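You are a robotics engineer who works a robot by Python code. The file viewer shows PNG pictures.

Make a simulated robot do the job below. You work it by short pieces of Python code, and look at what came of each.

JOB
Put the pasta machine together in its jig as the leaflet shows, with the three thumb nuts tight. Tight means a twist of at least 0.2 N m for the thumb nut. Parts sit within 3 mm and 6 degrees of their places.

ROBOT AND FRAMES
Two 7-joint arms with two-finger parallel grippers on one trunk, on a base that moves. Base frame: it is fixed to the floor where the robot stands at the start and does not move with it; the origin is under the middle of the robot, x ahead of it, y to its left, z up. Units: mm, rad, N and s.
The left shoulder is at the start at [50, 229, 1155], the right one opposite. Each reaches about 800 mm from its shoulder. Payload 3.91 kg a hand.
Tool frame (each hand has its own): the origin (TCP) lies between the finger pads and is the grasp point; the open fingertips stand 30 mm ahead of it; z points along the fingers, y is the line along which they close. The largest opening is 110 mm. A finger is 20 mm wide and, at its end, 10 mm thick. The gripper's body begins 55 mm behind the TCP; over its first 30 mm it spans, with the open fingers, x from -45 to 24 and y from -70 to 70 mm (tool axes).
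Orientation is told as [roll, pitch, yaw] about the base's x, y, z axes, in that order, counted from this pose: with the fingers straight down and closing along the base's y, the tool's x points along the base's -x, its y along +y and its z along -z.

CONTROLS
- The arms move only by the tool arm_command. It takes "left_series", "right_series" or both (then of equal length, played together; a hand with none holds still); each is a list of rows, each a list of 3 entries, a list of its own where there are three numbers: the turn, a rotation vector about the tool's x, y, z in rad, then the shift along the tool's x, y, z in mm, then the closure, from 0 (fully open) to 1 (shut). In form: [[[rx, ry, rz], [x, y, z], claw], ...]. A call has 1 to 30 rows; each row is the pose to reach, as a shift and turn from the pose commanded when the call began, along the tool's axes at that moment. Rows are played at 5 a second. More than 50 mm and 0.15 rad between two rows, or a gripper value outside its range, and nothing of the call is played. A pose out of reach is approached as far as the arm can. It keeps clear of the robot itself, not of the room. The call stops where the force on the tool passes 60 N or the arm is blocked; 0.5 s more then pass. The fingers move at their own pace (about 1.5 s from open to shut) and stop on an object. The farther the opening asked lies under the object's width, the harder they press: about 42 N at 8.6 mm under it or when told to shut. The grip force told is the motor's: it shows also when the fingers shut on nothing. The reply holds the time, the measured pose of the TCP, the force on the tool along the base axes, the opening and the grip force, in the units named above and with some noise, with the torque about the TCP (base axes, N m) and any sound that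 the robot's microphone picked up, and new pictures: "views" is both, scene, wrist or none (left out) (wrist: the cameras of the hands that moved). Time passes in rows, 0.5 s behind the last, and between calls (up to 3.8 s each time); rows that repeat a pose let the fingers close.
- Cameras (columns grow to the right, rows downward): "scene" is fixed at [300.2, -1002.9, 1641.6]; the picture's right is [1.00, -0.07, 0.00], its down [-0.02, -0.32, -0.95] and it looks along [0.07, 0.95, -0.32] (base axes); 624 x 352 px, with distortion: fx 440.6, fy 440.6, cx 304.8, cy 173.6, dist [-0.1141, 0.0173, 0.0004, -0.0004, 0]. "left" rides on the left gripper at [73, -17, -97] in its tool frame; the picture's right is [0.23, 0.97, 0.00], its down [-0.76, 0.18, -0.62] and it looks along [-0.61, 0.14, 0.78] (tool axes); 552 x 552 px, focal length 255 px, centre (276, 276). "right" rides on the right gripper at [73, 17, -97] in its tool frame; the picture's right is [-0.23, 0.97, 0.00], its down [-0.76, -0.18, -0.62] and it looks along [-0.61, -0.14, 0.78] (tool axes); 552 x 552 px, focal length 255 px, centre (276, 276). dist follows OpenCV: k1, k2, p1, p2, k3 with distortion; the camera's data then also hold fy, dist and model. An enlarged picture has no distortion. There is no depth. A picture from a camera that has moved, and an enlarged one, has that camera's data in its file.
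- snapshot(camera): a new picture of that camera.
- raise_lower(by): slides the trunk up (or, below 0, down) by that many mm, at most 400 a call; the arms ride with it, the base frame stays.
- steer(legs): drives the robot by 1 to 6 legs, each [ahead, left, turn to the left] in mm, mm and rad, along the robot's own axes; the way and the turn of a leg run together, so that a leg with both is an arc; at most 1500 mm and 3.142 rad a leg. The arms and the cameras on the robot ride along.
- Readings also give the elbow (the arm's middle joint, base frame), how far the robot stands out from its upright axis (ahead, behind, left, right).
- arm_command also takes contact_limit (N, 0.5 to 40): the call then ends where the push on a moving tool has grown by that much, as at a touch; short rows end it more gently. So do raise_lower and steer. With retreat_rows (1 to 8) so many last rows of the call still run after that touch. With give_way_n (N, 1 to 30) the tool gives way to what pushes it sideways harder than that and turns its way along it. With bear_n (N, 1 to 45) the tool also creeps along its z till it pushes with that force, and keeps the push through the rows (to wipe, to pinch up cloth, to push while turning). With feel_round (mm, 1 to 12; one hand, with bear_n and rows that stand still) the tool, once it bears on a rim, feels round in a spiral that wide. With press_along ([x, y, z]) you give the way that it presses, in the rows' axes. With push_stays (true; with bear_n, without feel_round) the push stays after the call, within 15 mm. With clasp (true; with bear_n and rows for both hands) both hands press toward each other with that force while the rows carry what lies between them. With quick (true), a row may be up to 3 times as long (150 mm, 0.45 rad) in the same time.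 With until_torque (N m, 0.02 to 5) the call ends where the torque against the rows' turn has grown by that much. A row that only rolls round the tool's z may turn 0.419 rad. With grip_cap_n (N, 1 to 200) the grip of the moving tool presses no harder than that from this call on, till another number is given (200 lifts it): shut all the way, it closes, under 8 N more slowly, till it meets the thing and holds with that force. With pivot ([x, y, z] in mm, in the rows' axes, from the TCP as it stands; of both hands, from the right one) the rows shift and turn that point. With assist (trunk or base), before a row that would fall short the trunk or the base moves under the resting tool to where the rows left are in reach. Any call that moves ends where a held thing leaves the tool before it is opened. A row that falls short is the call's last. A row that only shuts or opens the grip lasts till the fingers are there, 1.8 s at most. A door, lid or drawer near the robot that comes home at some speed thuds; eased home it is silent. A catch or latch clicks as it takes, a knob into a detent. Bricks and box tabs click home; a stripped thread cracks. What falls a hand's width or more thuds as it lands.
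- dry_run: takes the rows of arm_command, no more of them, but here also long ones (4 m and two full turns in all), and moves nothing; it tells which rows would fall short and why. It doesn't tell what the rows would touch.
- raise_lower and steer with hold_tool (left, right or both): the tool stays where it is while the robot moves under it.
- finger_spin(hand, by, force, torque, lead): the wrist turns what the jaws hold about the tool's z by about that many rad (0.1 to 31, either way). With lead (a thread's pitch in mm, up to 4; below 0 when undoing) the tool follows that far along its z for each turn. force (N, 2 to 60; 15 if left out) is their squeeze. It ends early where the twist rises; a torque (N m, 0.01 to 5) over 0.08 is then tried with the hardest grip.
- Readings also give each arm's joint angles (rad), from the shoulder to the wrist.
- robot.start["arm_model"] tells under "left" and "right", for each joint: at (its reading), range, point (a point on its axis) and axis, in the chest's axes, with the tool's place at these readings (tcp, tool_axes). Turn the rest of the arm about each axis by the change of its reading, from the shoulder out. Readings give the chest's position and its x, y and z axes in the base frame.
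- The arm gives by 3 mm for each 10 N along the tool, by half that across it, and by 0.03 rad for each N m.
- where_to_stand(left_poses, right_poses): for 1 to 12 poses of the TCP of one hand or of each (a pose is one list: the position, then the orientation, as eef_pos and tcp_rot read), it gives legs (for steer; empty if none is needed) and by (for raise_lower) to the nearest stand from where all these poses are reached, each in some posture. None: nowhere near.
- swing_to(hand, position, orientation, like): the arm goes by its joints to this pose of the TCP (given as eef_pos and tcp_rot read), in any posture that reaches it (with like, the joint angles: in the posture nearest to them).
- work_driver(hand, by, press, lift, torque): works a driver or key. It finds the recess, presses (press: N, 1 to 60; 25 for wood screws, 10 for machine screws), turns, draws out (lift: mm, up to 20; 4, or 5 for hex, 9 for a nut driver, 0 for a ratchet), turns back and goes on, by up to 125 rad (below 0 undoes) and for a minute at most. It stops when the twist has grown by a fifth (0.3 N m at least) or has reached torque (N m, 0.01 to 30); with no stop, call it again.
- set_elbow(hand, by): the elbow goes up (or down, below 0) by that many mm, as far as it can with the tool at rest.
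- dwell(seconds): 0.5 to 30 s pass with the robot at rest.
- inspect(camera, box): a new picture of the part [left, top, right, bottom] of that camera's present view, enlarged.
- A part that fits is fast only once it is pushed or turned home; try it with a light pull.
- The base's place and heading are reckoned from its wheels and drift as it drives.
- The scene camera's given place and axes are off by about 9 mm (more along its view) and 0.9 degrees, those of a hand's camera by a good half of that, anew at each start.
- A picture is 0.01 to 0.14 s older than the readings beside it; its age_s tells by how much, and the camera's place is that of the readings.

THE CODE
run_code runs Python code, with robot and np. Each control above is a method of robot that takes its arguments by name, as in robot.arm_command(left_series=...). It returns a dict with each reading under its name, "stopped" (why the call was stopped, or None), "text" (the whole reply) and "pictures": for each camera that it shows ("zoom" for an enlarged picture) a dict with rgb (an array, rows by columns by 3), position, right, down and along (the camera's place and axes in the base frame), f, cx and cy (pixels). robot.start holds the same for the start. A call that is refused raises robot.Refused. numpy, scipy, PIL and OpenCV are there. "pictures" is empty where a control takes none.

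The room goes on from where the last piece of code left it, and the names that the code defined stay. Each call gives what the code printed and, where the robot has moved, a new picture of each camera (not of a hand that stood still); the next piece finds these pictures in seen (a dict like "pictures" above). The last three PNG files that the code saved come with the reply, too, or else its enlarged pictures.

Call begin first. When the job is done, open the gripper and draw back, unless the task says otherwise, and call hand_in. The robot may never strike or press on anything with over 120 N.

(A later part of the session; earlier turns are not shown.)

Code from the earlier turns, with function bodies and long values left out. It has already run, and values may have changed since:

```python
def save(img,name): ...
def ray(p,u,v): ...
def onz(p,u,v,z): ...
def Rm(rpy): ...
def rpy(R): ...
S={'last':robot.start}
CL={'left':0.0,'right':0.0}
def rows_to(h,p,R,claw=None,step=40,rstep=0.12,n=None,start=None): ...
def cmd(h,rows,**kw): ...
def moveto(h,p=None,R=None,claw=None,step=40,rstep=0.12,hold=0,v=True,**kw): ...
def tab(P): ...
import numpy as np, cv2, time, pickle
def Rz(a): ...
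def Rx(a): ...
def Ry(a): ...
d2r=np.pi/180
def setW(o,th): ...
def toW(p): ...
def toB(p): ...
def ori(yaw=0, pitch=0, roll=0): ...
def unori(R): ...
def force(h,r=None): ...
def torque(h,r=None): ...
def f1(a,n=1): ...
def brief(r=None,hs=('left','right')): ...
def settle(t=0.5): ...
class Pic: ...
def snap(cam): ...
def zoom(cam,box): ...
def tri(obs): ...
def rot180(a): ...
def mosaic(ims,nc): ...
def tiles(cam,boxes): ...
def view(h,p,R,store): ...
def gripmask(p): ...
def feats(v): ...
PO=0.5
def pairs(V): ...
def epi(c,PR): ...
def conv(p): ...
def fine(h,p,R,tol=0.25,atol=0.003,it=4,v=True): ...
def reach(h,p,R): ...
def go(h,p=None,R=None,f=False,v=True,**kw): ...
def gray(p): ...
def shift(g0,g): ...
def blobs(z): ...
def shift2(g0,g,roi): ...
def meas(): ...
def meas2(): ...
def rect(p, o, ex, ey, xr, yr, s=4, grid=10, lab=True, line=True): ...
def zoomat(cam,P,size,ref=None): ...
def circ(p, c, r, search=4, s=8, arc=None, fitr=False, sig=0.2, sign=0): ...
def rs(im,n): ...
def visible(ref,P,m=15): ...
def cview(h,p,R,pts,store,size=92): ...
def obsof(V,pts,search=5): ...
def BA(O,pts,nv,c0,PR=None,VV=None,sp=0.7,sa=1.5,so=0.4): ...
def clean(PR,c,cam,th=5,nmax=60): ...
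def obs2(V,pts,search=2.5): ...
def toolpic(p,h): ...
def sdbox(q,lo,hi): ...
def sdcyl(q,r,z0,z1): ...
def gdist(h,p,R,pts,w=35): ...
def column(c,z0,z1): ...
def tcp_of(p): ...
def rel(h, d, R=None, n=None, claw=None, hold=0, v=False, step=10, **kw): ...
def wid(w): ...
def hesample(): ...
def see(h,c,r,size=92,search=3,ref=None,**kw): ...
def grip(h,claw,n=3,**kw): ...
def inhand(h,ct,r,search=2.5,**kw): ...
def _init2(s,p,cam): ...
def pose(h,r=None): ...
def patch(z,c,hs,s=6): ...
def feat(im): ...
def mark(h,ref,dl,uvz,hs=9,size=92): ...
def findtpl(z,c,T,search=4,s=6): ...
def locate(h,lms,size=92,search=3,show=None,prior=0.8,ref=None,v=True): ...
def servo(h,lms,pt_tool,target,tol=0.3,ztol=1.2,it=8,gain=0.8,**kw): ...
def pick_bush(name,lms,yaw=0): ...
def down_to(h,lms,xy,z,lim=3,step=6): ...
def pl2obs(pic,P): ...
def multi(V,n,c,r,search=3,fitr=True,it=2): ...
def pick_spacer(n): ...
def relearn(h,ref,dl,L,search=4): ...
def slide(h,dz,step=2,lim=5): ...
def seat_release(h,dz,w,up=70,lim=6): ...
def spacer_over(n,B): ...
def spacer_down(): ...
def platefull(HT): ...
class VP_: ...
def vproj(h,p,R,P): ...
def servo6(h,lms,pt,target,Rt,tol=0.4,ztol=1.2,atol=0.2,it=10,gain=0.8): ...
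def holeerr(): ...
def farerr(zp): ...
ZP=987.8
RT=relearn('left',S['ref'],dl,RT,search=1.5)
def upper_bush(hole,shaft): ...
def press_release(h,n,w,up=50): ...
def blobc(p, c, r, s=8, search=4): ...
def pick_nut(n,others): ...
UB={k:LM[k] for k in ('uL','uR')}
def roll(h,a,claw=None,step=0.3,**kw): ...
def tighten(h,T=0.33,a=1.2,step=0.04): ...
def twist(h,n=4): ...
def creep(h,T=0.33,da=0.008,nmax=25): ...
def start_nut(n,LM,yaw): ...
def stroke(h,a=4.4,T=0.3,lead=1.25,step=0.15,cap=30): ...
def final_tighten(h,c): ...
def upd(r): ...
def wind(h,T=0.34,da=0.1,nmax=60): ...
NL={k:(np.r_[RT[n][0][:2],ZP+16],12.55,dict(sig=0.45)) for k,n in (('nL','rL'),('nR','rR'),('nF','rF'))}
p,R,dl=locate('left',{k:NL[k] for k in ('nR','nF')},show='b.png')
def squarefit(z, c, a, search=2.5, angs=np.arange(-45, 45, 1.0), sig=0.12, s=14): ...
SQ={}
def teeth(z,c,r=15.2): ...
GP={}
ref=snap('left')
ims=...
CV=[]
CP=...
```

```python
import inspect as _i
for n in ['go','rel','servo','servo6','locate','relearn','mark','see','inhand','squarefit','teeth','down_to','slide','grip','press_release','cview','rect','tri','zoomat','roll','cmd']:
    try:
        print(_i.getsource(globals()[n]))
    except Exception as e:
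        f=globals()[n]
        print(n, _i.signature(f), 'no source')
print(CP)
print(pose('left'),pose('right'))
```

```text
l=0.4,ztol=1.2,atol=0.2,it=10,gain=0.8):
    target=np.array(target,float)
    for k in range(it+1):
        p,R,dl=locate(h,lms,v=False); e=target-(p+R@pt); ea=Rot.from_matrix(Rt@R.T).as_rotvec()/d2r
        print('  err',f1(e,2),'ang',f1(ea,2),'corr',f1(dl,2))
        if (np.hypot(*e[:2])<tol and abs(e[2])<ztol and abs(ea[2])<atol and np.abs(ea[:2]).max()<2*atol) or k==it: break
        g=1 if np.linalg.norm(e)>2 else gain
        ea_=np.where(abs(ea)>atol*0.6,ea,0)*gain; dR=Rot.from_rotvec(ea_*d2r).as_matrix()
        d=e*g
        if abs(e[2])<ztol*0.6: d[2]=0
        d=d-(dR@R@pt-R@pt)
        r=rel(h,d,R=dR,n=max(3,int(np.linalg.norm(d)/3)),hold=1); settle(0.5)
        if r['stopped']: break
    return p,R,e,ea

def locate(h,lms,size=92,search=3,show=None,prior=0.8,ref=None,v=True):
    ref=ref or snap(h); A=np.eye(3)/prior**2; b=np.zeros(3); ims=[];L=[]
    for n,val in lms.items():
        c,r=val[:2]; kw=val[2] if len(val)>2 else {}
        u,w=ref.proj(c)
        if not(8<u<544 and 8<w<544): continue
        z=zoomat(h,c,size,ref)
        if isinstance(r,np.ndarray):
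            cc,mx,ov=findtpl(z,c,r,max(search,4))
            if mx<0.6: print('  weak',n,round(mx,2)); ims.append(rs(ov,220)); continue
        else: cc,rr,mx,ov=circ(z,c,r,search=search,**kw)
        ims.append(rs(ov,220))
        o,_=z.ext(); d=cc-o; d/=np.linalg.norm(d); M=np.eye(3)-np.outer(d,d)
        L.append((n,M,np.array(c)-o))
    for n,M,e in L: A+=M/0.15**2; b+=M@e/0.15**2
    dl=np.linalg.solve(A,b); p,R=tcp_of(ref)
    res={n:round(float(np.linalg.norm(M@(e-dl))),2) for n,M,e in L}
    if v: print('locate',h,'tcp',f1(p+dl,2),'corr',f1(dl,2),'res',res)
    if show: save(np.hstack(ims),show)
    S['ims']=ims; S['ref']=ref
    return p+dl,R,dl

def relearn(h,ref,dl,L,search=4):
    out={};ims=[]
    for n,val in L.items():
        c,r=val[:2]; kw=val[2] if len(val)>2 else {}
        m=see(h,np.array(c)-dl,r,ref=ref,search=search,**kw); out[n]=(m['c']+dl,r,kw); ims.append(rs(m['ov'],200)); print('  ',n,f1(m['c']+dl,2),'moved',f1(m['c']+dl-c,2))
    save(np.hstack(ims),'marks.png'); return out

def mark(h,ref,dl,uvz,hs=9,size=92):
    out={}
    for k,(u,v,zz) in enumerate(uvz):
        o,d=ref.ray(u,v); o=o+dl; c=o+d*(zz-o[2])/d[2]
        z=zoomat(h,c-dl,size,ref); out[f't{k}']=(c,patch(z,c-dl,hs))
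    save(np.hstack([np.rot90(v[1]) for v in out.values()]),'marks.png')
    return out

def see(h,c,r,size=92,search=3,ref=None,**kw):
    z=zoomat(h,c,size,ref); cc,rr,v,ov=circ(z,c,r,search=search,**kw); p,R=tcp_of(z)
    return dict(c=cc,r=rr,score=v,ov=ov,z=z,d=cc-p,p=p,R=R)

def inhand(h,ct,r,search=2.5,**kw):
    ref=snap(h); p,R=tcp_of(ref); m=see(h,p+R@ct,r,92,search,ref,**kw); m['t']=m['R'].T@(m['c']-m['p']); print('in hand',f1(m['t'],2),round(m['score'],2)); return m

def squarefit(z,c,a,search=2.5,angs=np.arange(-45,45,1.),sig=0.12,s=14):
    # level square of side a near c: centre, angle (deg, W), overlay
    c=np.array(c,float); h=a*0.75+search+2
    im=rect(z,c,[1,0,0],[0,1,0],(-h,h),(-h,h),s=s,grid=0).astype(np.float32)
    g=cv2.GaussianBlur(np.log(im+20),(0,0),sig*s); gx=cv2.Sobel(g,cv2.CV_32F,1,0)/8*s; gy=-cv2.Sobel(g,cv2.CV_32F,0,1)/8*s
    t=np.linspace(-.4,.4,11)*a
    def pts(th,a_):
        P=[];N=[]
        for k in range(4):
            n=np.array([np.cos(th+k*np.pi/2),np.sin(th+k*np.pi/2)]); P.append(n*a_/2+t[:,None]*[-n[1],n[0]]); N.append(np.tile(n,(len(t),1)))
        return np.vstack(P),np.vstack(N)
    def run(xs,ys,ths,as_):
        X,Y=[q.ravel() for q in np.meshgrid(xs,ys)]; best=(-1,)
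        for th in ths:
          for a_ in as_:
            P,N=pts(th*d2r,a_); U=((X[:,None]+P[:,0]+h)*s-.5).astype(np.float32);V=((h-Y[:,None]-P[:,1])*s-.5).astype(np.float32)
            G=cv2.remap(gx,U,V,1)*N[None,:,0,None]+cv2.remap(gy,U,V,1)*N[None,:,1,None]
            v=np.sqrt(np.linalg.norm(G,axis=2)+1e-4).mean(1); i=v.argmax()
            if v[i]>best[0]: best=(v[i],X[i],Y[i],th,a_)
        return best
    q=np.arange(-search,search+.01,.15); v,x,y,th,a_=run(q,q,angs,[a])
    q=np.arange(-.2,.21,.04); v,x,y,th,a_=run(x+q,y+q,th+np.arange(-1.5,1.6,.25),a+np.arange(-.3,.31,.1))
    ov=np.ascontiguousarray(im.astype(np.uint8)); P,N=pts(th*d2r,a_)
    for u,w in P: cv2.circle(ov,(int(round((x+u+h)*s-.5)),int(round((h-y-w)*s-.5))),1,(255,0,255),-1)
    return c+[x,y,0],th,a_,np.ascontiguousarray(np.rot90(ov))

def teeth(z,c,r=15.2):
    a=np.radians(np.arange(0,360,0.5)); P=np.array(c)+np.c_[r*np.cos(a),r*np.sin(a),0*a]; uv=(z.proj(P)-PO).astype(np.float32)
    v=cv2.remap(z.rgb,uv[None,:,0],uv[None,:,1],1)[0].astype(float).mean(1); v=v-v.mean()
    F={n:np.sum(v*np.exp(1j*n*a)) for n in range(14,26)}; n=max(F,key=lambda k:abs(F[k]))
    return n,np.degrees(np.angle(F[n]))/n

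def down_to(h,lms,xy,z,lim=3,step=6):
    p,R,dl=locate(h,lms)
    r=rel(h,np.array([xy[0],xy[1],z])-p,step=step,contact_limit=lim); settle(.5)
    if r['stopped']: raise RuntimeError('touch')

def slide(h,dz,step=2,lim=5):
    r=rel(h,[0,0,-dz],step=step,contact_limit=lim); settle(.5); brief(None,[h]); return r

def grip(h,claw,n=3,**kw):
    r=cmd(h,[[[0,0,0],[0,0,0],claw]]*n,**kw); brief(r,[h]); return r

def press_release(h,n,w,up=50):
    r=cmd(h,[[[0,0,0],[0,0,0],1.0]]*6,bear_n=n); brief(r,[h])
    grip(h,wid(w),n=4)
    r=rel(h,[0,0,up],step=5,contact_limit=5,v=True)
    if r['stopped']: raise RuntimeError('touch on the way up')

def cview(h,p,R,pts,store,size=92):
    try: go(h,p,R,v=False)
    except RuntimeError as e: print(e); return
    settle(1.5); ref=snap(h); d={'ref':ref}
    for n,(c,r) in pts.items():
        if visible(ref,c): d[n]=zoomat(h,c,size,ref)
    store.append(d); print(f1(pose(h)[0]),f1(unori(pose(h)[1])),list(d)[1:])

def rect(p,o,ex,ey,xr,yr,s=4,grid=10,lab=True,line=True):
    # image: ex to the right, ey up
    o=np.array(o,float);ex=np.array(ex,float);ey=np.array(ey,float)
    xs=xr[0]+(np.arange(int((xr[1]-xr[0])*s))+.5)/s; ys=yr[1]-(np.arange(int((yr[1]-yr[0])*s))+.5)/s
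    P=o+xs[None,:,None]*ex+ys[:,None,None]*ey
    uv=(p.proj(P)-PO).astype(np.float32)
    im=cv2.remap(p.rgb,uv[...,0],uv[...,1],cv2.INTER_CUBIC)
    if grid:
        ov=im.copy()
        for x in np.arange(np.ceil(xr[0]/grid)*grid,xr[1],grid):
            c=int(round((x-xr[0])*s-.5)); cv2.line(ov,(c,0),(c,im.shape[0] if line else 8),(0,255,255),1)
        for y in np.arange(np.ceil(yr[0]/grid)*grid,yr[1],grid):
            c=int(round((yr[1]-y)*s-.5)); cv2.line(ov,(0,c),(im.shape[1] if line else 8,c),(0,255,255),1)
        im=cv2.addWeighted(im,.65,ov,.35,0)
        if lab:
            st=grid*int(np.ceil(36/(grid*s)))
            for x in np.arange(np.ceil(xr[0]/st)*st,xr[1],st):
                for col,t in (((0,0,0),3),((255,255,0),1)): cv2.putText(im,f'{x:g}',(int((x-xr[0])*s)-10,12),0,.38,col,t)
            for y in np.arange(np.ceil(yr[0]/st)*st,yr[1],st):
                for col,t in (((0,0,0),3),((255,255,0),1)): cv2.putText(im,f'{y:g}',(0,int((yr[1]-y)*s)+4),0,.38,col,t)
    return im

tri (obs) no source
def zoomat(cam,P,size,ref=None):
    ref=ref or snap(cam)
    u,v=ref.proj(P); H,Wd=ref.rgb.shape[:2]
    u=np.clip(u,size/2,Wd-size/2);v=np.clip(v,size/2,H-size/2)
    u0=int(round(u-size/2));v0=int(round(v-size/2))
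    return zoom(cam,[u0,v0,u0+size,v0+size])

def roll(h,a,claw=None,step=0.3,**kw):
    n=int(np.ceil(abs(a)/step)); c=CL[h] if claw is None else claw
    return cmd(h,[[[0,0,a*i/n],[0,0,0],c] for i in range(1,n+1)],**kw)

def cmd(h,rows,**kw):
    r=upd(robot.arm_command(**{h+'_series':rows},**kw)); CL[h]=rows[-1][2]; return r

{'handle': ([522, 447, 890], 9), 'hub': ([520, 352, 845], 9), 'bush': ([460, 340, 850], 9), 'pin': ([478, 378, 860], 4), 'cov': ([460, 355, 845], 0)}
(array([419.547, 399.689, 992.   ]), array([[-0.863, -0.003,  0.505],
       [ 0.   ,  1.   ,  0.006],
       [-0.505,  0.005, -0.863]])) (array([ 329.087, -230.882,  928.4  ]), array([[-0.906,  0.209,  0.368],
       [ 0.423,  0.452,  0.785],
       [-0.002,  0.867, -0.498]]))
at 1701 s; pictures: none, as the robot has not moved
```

```python
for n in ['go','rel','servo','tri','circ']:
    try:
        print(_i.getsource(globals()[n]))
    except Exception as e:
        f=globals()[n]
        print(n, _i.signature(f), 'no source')
save(np.vstack([np.hstack([CV[0]['ref'].rgb,CV[1]['ref'].rgb]),np.hstack([CV[2]['ref'].rgb,CV[3]['ref'].rgb])]),'a.png')
save(np.vstack([np.hstack([rs(d[n].rgb,300) if n in d else np.zeros((300,300,3),np.uint8) for n in ['handle','hub','bush','pin','cov']]) for d in CV]),'b.png')
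for d in CV: print(f1(d['ref'].ext()[0]))
```

```text
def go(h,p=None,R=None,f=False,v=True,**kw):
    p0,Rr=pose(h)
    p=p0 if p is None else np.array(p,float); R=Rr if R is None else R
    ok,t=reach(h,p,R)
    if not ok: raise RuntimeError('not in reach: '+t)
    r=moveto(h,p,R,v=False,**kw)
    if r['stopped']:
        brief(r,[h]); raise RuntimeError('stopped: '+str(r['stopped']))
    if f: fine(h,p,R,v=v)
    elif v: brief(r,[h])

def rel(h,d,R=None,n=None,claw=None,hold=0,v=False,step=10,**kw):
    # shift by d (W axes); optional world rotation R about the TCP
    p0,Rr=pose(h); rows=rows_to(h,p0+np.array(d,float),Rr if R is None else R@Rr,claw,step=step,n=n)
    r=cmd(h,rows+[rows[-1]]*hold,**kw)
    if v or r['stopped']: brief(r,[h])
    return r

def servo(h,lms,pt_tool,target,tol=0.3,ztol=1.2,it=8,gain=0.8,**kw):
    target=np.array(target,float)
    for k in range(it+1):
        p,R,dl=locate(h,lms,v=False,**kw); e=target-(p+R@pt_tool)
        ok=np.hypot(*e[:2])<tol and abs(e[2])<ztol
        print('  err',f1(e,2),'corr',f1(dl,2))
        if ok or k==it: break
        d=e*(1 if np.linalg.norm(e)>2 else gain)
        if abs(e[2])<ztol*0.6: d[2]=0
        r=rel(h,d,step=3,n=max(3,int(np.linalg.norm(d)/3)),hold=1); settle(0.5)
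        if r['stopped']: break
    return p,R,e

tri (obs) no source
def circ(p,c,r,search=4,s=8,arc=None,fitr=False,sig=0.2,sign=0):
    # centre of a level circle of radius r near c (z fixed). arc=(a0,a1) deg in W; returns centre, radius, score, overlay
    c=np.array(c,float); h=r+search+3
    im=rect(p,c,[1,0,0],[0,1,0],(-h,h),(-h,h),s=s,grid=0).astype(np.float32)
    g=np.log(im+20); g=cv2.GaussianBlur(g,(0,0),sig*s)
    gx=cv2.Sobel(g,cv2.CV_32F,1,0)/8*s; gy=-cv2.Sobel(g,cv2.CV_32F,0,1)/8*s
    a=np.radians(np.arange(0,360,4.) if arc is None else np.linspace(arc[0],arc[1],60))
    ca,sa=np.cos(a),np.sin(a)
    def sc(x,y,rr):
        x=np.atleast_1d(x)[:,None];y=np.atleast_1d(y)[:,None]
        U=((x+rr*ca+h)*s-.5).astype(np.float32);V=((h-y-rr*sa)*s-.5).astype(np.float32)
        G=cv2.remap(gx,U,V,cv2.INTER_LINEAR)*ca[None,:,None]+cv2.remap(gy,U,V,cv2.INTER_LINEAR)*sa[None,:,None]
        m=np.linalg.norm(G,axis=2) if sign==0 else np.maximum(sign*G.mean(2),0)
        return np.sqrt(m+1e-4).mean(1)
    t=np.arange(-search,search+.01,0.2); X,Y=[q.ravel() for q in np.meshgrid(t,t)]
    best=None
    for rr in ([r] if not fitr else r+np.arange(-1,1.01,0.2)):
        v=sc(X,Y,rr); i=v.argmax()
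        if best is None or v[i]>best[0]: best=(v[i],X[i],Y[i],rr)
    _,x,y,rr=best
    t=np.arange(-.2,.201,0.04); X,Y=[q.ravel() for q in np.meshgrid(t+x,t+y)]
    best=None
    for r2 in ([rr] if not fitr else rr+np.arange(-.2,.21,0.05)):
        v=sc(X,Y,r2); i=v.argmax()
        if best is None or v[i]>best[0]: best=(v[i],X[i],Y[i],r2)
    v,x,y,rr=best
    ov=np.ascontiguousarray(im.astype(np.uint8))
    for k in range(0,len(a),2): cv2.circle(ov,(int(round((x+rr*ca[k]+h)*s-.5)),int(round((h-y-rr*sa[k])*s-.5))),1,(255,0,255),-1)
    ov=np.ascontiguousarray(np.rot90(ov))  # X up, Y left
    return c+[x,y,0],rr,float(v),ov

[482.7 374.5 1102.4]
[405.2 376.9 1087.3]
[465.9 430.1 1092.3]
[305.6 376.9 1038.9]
at 1701 s; pictures: a.png, b.png
```

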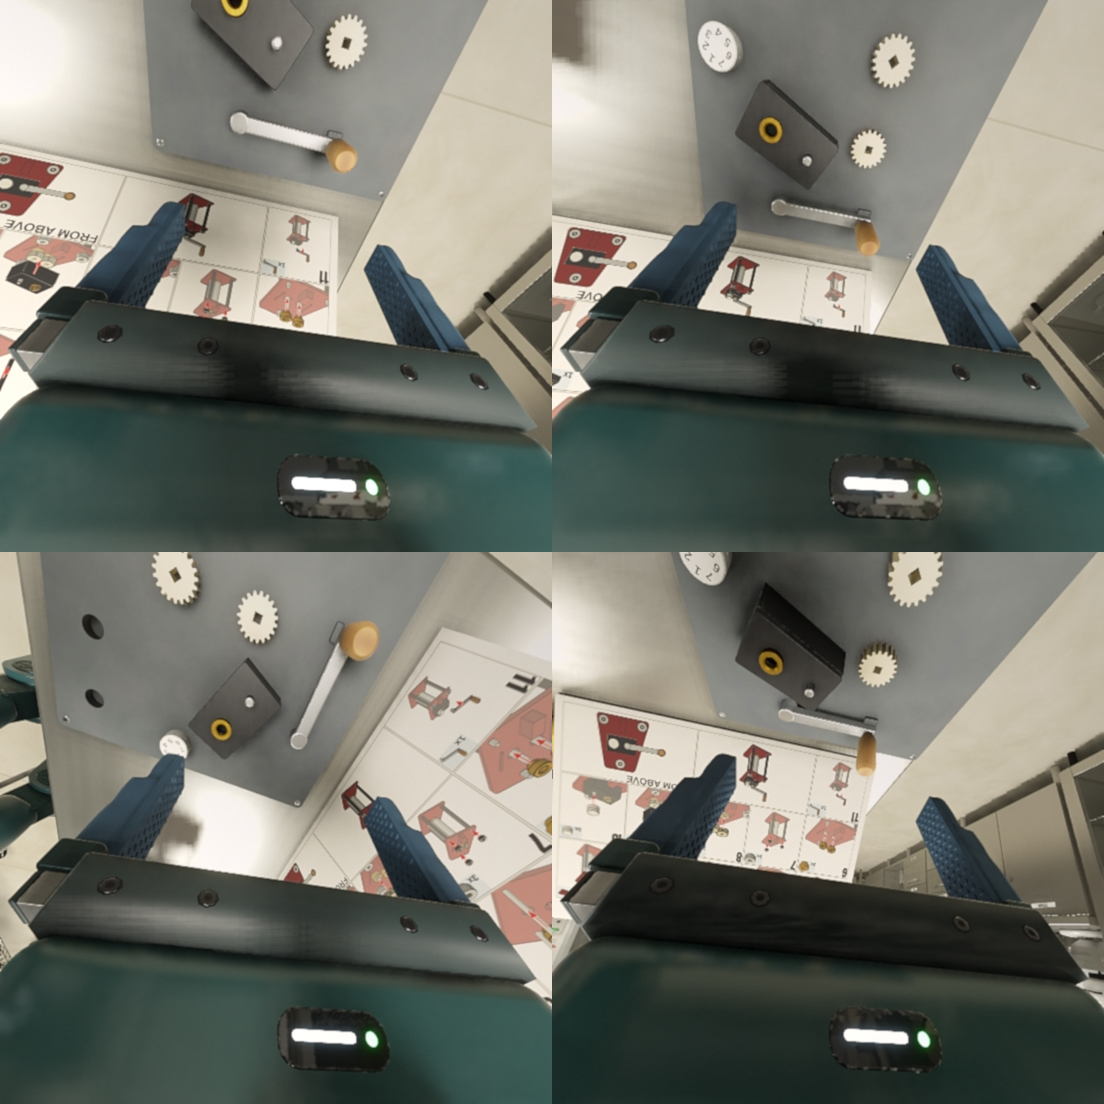

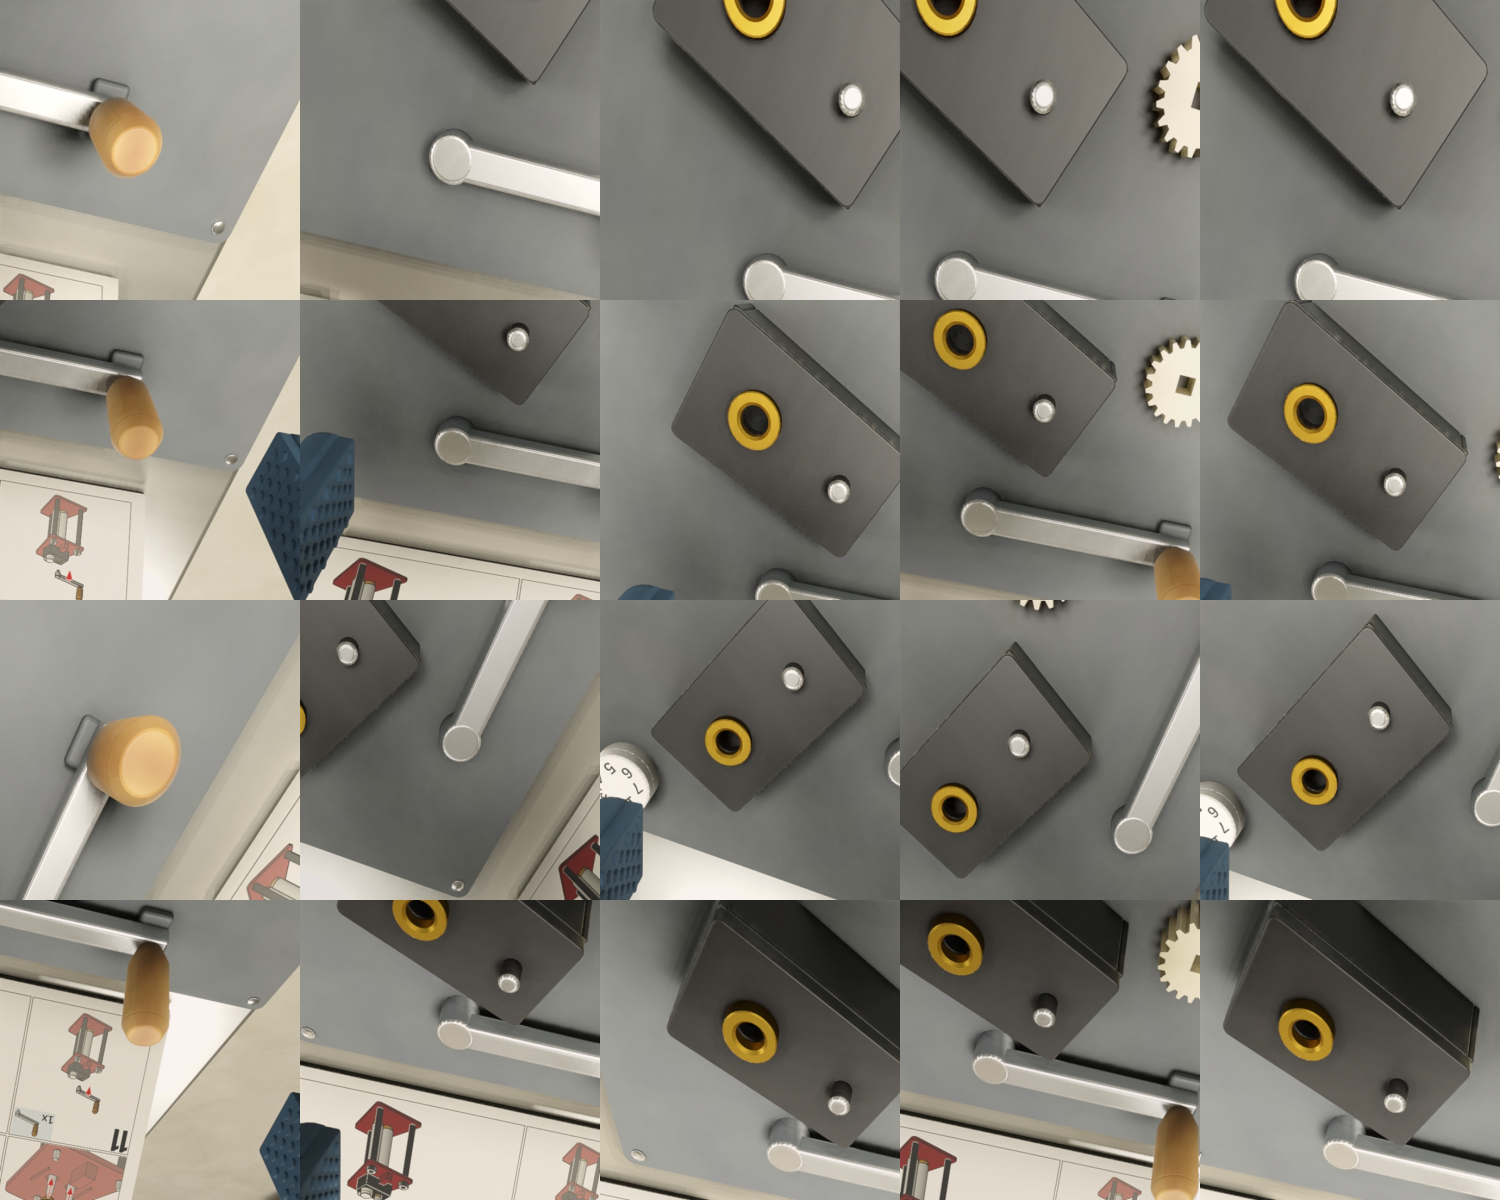

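```python
def ob(k,n,u,v):
    z=CV[k][n]; col=['handle','hub','bush','pin','cov'].index(n); s=z.rgb.shape[1]/300
    return (z,(u-300*col)*s,(v-300*k)*s)
print(CV[0]['hub'].rgb.shape)
print('handle',tri([ob(0,'handle',135,151),ob(1,'handle',137,441),ob(2,'handle',148,758),ob(3,'handle',145,1035)]))
print('hub',tri([ob(0,'hub',451,159),ob(1,'hub',453,446),ob(2,'hub',461,743),ob(3,'hub',454,1034)]))
print('bush',tri([ob(1,'bush',754,420),ob(2,'bush',728,742),ob(3,'bush',750,1036)]))
print('pin',tri([ob(0,'pin',1044,96),ob(1,'pin',1044,411),ob(2,'pin',1019,746),ob(3,'pin',1045,1018)]))
```

```text
(552, 552, 3)
handle (array([525.297, 445.065, 879.798]), array([0.136, 1.092, 1.086, 0.636]))
hub (array([525.736, 351.806, 829.603]), array([0.155, 0.851, 0.734, 0.525]))
bush (array([450.412, 341.111, 854.365]), array([0.903, 0.61 , 0.4  ]))
pin (array([466.272, 373.67 , 857.342]), array([0.273, 0.705, 0.71 , 0.298]))
at 1701 s; pictures: none, as the robot has not moved
```

```python
CP={'handle':np.array([525.3,445.1,879.8]),'hub':np.array([525.7,351.8,829.6]),'bush':np.array([450.4,341.1,854.4]),'pin':np.array([466.3,373.7,857.3])}
print(GP, CL)
go('left',[430,420,1000],ori(-45,10),claw=wid(46))
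go('left',[452.8,428.3,905],ori(-90),claw=wid(46))
settle(1.0)
ref=snap('left'); g=np.array([452.8,428.3,828.3])
z=zoomat('left',g,92,ref)
c,th,a,ov=squarefit(z,g,6.6,search=3)
print(f1(c,2),th,a,teeth(z,c),f1(tcp_of(z)[0],2),f1(unori(tcp_of(z)[1]),2))
save(np.hstack([ref.rgb,z.rgb,rs(ov,552)]),'a.png')
```

```text
{'g1': {'c': array([388.6, 427.6, 828.3]), 'th': np.float64(-43.0), 'N': 19, 'ph': np.float64(-5.096651554699129)}, 'g2': {'c': array([452.84, 428.26, 828.3 ]), 'th': np.float64(-0.25), 'N': 19, 'ph': np.float64(4.679810674413965)}} {'left': 0.0, 'right': 0.0}
left p [431.1 420.7 998.1] ypr [-45.6 10.0 -0.3] F [-0.2 -0.4 0.4] T [-0.02 0.02 0.04] w 45.8 gf 0.1 el [126 527 1256] q [1.15 1.38 -1.40 1.73 1.53 -1.19 -0.45]
  stopped: None | t 1703.2 chest [1.4 1.4 1283.1] 
left p [454.5 426.7 906.2] ypr [-89.9 -0.1 0.1] F [-0.4 0.7 0.8] T [0.01 -0.03 0.00] w 45.8 gf 0.0 el [188 501 1213] q [1.11 1.13 -1.54 1.45 1.41 -1.17 -1.22]
  stopped: None | t 1705.0 chest [1.5 1.3 1281.6] 
[451.68 427.70 828.30] 0.0 6.6 (19, np.float64(4.911397814325157)) [453.04 425.79 904.17] [-89.73 -0.10 0.01]
at 1706 s; pictures: scene, left, a.png
```

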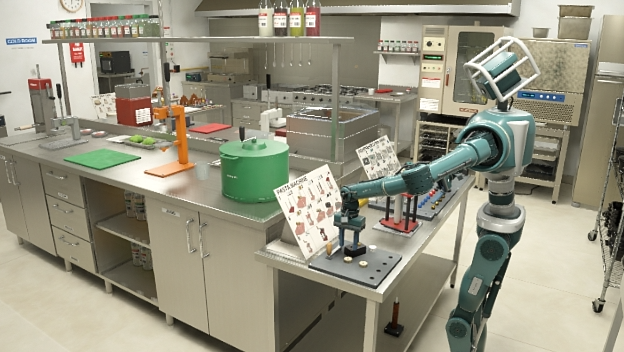

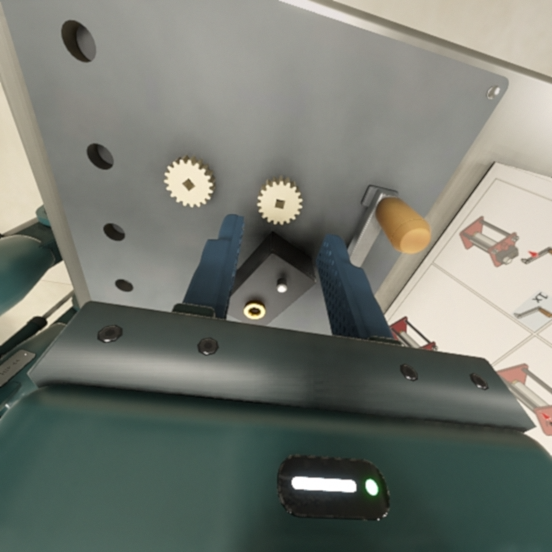

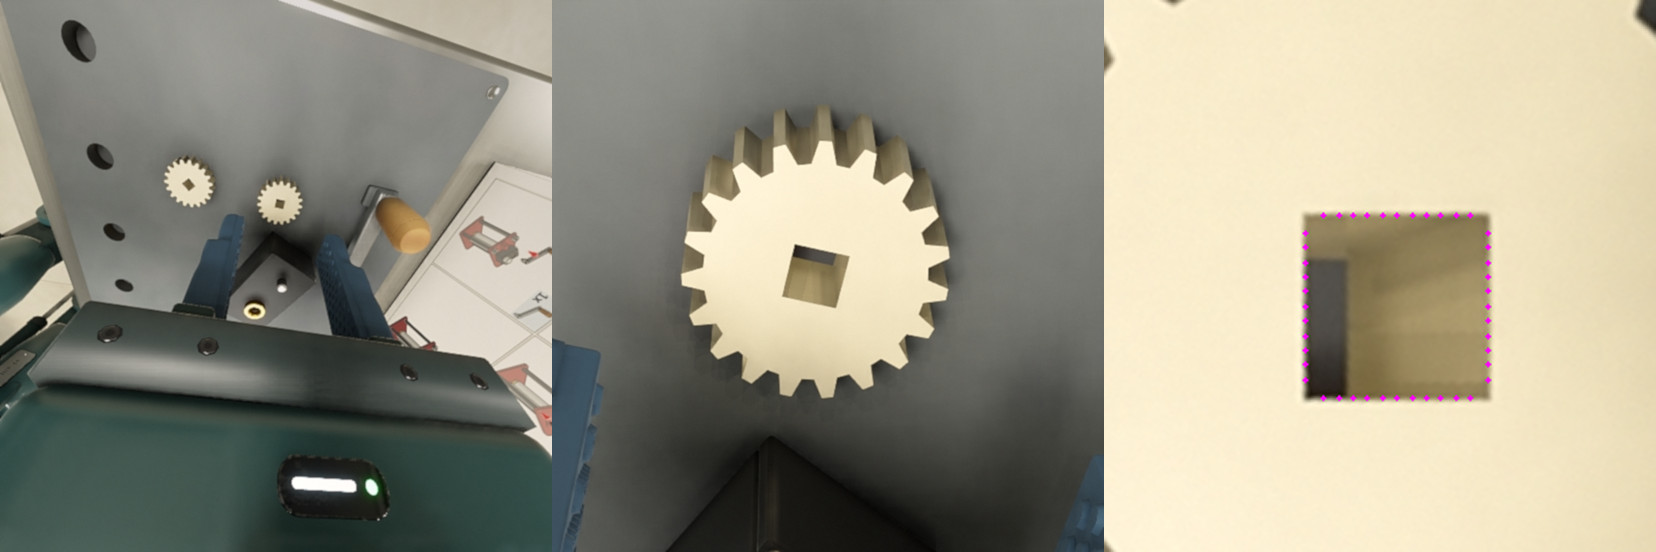

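```python
def gear_meas(h,g,angs=np.arange(-45,45,1.),search=3,size=92,show=None):
    ref=snap(h); z=zoomat(h,g,size,ref); c,th,a,ov=squarefit(z,g,6.6,search=search,angs=angs); p,R=tcp_of(z); N,ph=teeth(z,c)
    print('gear',f1(c,2),'th',th,'a',round(a,2),'N',N,'ph',round(ph,2),'d',f1(c-p,2),'tool',f1(R.T@(c-p),2),'ypr',f1(unori(R),2))
    if show: save(np.hstack([ref.rgb,z.rgb,rs(ov,552)]),show)
    return dict(c=c,th=th,ph=ph,p=p,R=R,z=z,ref=ref,t=R.T@(c-p))
p,R=tcp_of(z)
rel('left',[c[0]-p[0],c[1]-p[1],868-p[2]],step=8); settle(.7)
m=gear_meas('left',g)
d=m['c']-m['p']
r=rel('left',[d[0],d[1],848.3-m['p'][2]],step=4,contact_limit=4,v=True); settle(.7)
m=gear_meas('left',m['c'],show='a.png')
```

```text
gear [451.19 426.31 828.30] th 0.0 a 6.8 N 19 ph 4.89 d [1.42 -0.24 -41.88] tool [-0.38 1.38 41.88] ypr [-89.73 -0.19 0.06]
left p [452.8 428.5 844.8] ypr [-89.8 -0.1 0.0] F [-0.1 -0.6 -0.3] T [-0.04 -0.02 0.03] w 45.8 gf 0.1 el [198 487 1189] q [1.00 1.04 -1.55 1.31 1.40 -1.04 -1.26]
  stopped: None | t 1709.8 chest [1.5 1.1 1281.6] 
gear [451.57 427.36 828.30] th 0.5 a 6.8 N 19 ph 4.96 d [-0.06 -1.46 -18.37] tool [-1.49 -0.05 18.37] ypr [-89.71 -0.09 -0.04]
at 1710 s; pictures: scene, left, a.png
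```

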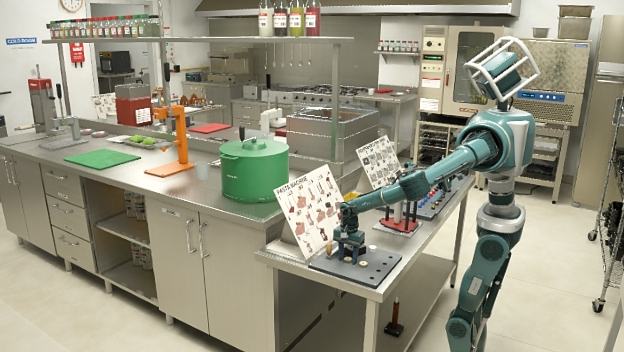

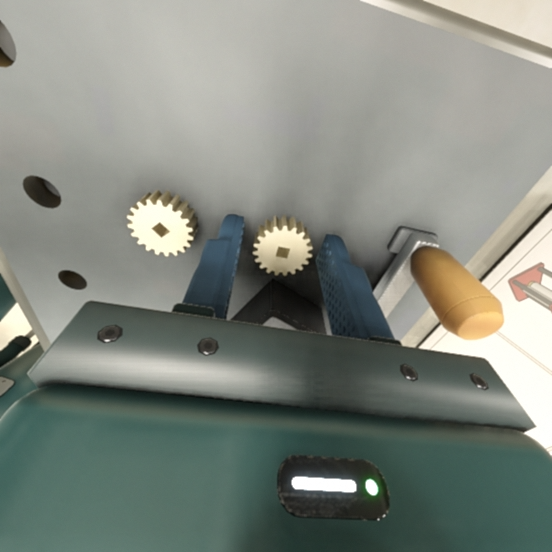

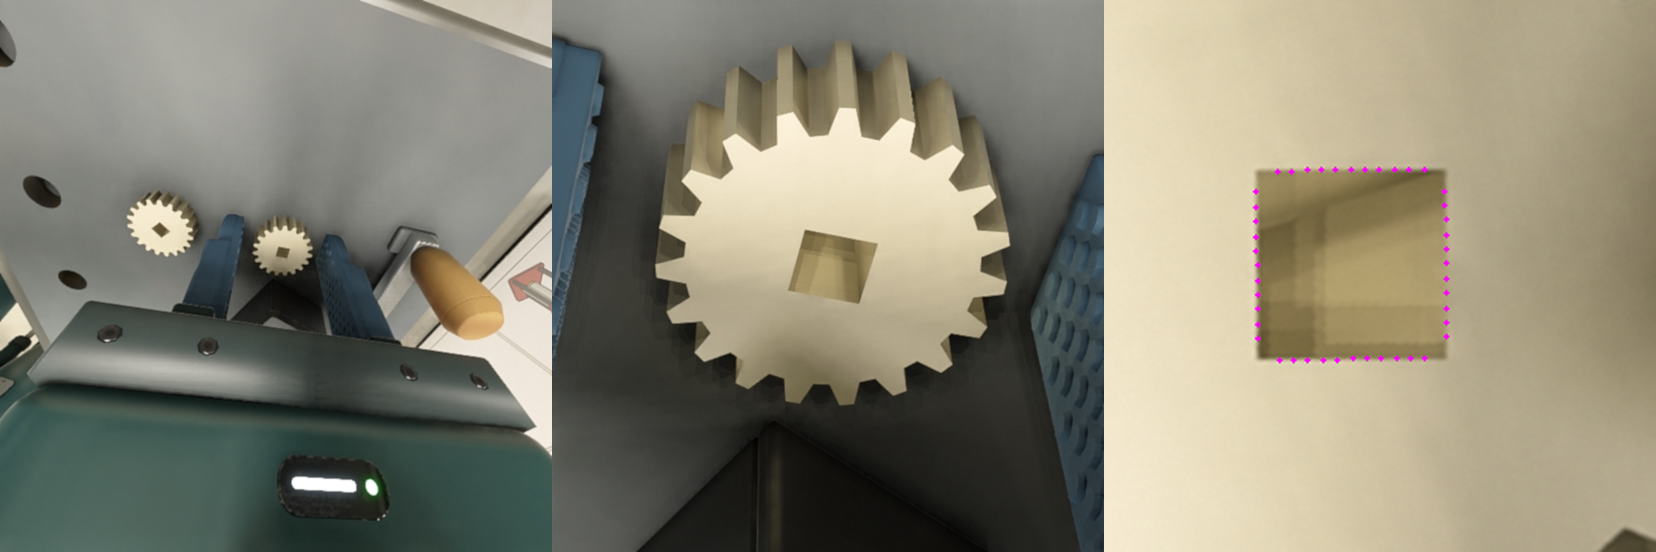

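```python
rel('left',[0,-1.0,1.5],n=3,hold=1); settle(.5)
m=gear_meas('left',m['c'])
grip('left',1.0,n=8,grip_cap_n=25)
m=gear_meas('left',m['c'])
t0=m['t'].copy()
rel('left',[0,0,60],step=8,v=True); settle(.5)
p,R=tcp_of(snap('left'))
m=gear_meas('left',p+R@t0,show='a.png')
```

```text
gear [452.32 426.23 828.30] th 0.0 a 6.8 N 19 ph 4.89 d [-0.16 -1.07 -20.45] tool [-1.09 -0.18 20.45] ypr [-89.75 -0.04 0.03]
left p [452.4 427.7 847.9] ypr [-89.6 -0.2 0.0] F [0.1 0.0 0.1] T [-0.00 0.05 -0.01] w 27.5 gf 24.9 el [196 487 1191] q [1.00 1.05 -1.55 1.32 1.40 -1.05 -1.25]
  stopped: None | t 1714.4 chest [1.6 1.2 1281.6] 
gear [451.72 426.75 828.30] th 0.25 a 6.8 N 19 ph 5.24 d [-0.11 -1.01 -21.08] tool [-1.04 -0.09 21.08] ypr [-89.79 -0.08 -0.06]
left p [452.1 427.6 907.3] ypr [-89.6 -0.2 0.0] F [-0.4 0.7 -0.3] T [0.01 0.03 0.01] w 27.5 gf 24.4 el [183 504 1216] q [1.09 1.14 -1.50 1.46 1.40 -1.18 -1.22]
  stopped: None | t 1716.5 chest [1.5 1.2 1281.6] 
gear [452.74 427.41 887.95] th 0.5 a 6.8 N 19 ph 5.35 d [-0.07 -1.05 -21.08] tool [-1.08 -0.09 21.08] ypr [-89.73 -0.07 0.05]
at 1717 s; pictures: scene, left, a.png
```

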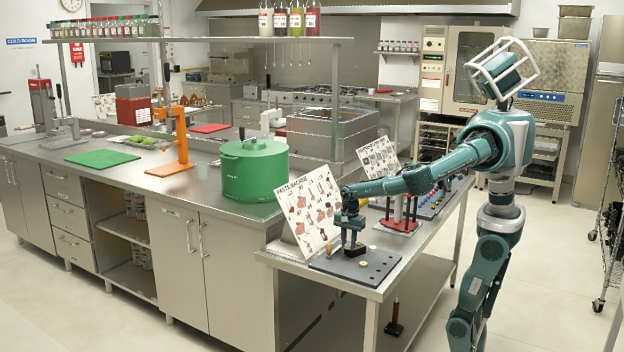

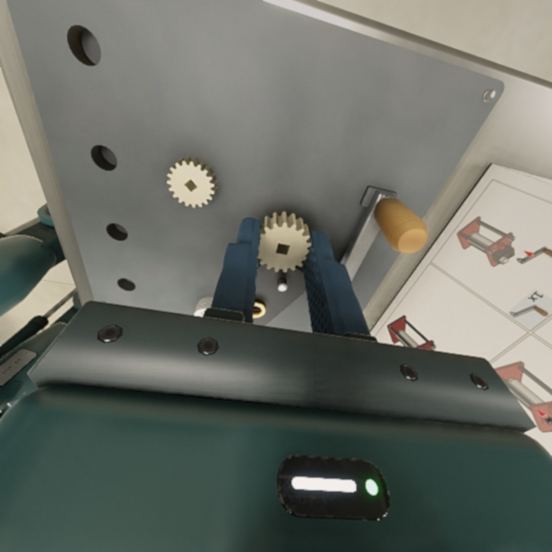

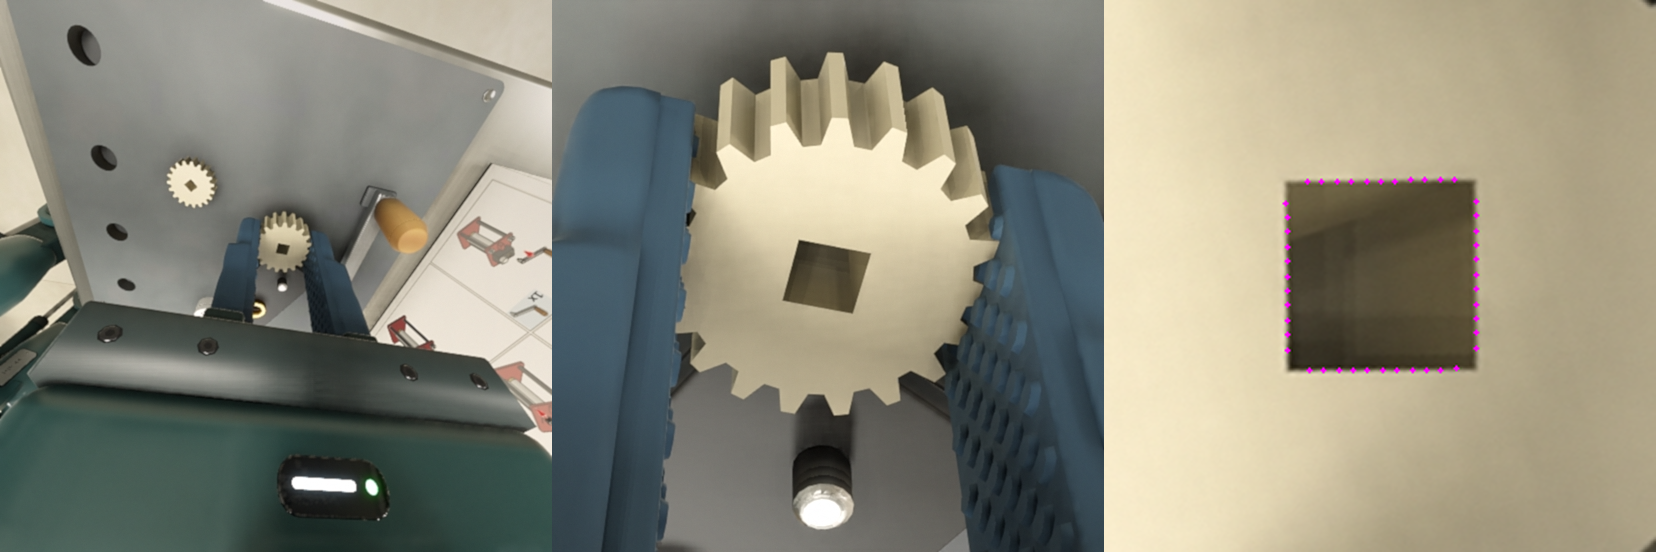

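```python
TG=m['t'].copy(); THG=m['th']-unori(m['R'])[0]
go('left',[445,420,1090],ori(-90))
go('left',[420,100,1110],ori(-90))
go('left',[419.5,-25,1100],ori(-90)); settle(1.0)
print(UB,NL,SQ)
ref=snap('left')
ims=[]
for n in ['L','R']:
    c=np.r_[SQ[n][:2],1011.5]
    z=zoomat('left',c,92,ref); cc,th,a,ov=squarefit(z,c,5.9,search=3,angs=np.arange(-10,10.1,1)); print(n,f1(cc,2),th,a); ims.append(rs(ov,276))
p,R,dl=locate('left',{**UB,**NL},ref=ref,show='b.png')
save(np.hstack([ref.rgb,z.rgb,np.vstack(ims)]),'a.png')
```

```text
left p [447.7 419.5 1093.8] ypr [-90.3 0.1 0.2] F [0.1 -0.7 -0.2] T [0.01 -0.01 0.01] w 27.5 gf 24.1 el [162 522 1267] q [1.41 1.27 -1.36 1.69 1.53 -1.63 -1.17]
  stopped: None | t 1718.5 chest [1.4 0.9 1278.4] 
left p [420.4 101.4 1108.0] ypr [-89.7 -0.2 -0.2] F [-0.0 -0.3 0.7] T [0.00 0.01 0.01] w 27.5 gf 24.7 el [322 385 1262] q [1.47 0.58 -1.41 1.90 1.52 -1.70 -0.26]
  stopped: None | t 1720.8 chest [1.6 0.7 1285.2] 
left p [414.9 -27.6 1101.9] ypr [-90.0 0.1 0.1] F [0.9 0.1 0.0] T [-0.02 -0.03 0.00] w 27.5 gf 24.4 el [359 270 1258] q [1.48 0.19 -1.45 1.65 1.49 -1.68 -0.12]
  stopped: None | t 1722.2 chest [1.7 0.4 1284.1] 
{'uL': (array([418.96,   3.5 , 997.8 ]), 11.8, {}), 'uR': (array([418.98, -26.46, 997.8 ]), 11.8, {})} {'nL': (array([ 359.135,   38.007, 1003.8  ]), 12.55, {'sig': 0.45}), 'nR': (array([ 359.602,  -61.631, 1003.8  ]), 12.55, {'sig': 0.45}), 'nF': (array([ 473.1  ,  -11.475, 1003.8  ]), 12.55, {'sig': 0.45})} {'L': (array([ 420.07,    4.04, 1011.5 ]), np.float64(0.25)), 'R': (array([ 419.48,  -26.41, 1011.5 ]), np.float64(0.0))}
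Traceback (most recent call last):
  File "code128", line 9, in <module>
    c=np.r_[SQ[n][:2],1011.5]
      ~~~~~^^^^^^^^^^^^^^^^^^
ValueError: setting an array element with a sequence. The requested array has an inhomogeneous shape after 1 dimensions. The detected shape was (2,) + inhomogeneous part.
at 1723 s; pictures: scene, left
```

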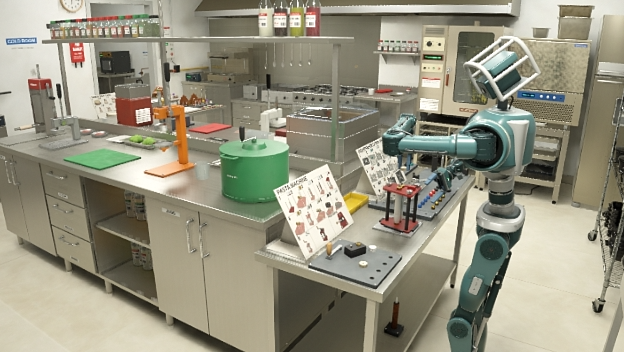

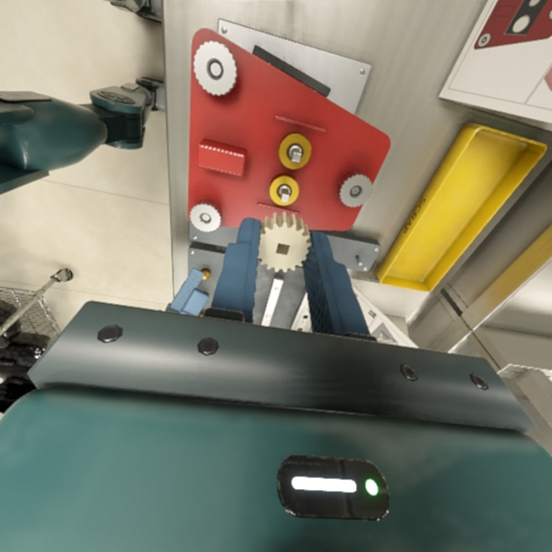

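```python
ref=snap('left')
p,R,dl=locate('left',UB,ref=ref)
ims=[]; SQ2={}
for n in ['L','R']:
    c=SQ[n][0]-dl
    z=zoomat('left',c,92,ref); cc,th,a,ov=squarefit(z,c,5.9,search=2,angs=np.arange(-10,10.1,1)); print(n,f1(cc+dl,2),th,a); ims.append(rs(ov,276)); SQ2[n]=cc+dl
LG=relearn('left',ref,dl,{**UB,**NL},search=2.5)
save(np.hstack([z.rgb,np.vstack(ims)]),'a.png')
```

```text
locate left tcp [415.86 -27.96 1100.92] corr [-0.95 -0.08 -0.07] res {'uL': 0.35, 'uR': 0.32}
L [419.58 3.35 1011.50] 0.25 5.6000000000000005
R [418.87 -26.68 1011.50] 0.25 5.6000000000000005
   uL [419.30 3.48 997.80] moved [0.34 -0.02 0.00]
   uR [418.64 -26.40 997.80] moved [-0.34 0.06 0.00]
   nL [360.04 38.15 1003.80] moved [0.90 0.14 0.00]
   nR [359.14 -60.97 1003.80] moved [-0.46 0.66 0.00]
   nF [472.76 -12.13 1003.80] moved [-0.34 -0.66 0.00]
at 1723 s; pictures: marks.png, a.png
```

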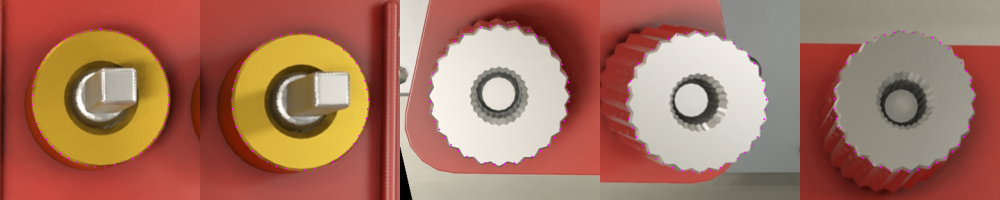

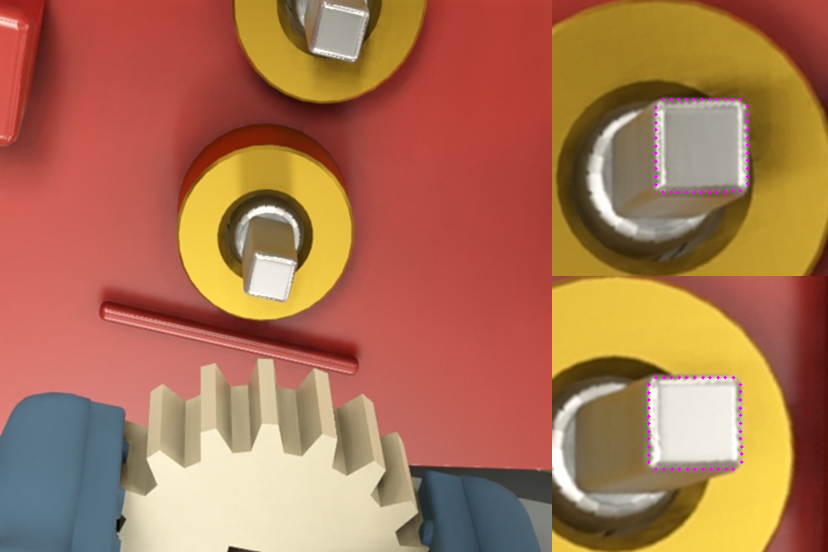

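```python
LR={k:LG[k] for k in ['uL','nL','nF']}
PB=TG+[0,0,12.5]
tgt=np.r_[SQ2['R'][:2],1022]
p,R,dl=locate('left',LR)
r=rel('left',tgt-(p+R@PB),step=6,contact_limit=3); settle(.6)
p,R,dl=locate('left',LR,show='b.png')
tgt[2]=1014.5
p,R,e,ea=servo6('left',LR,PB,tgt,ori(-90),tol=0.25,ztol=0.8,atol=0.4,it=8)
zr=zoomat('right',[419,-20,1015],80)
save(np.hstack([S['ref'].rgb,np.rot90(zr.rgb)]),'a.png')
```

```text
locate left tcp [415.86 -27.96 1100.91] corr [-0.95 -0.08 -0.08] res {'uL': 0.02, 'nL': 0.02, 'nF': 0.02}
locate left tcp [419.86 -23.04 1055.06] corr [-0.23 -0.02 -0.11] res {'uL': 0.03, 'nL': 0.08, 'nF': 0.05}
  err [-0.91 -2.44 -6.99] ang [0.21 0.03 0.12] corr [-0.23 -0.02 -0.11]
  err [-0.45 0.37 -0.25] ang [0.26 0.05 0.11] corr [0.14 0.62 -0.43]
  err [-0.41 0.49 0.97] ang [0.12 -0.00 0.14] corr [0.19 -0.37 0.05]
  err [0.02 -0.40 -0.24] ang [0.09 0.06 0.10] corr [0.69 0.19 -0.72]
  err [0.01 -0.36 0.83] ang [0.15 -0.10 0.13] corr [0.33 0.57 -0.22]
  err [-0.48 0.48 -1.16] ang [0.17 0.02 0.17] corr [-0.39 -1.03 0.11]
  err [0.03 -0.37 -0.24] ang [0.16 0.07 0.08] corr [-0.71 0.36 -0.72]
  err [0.99 0.13 -0.23] ang [0.21 0.08 0.27] corr [0.45 0.71 -0.80]
  err [0.03 -0.39 -0.14] ang [0.24 0.07 0.13] corr [-0.32 0.34 -0.31]
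at 1738 s; pictures: scene, left, b.png, a.png
```

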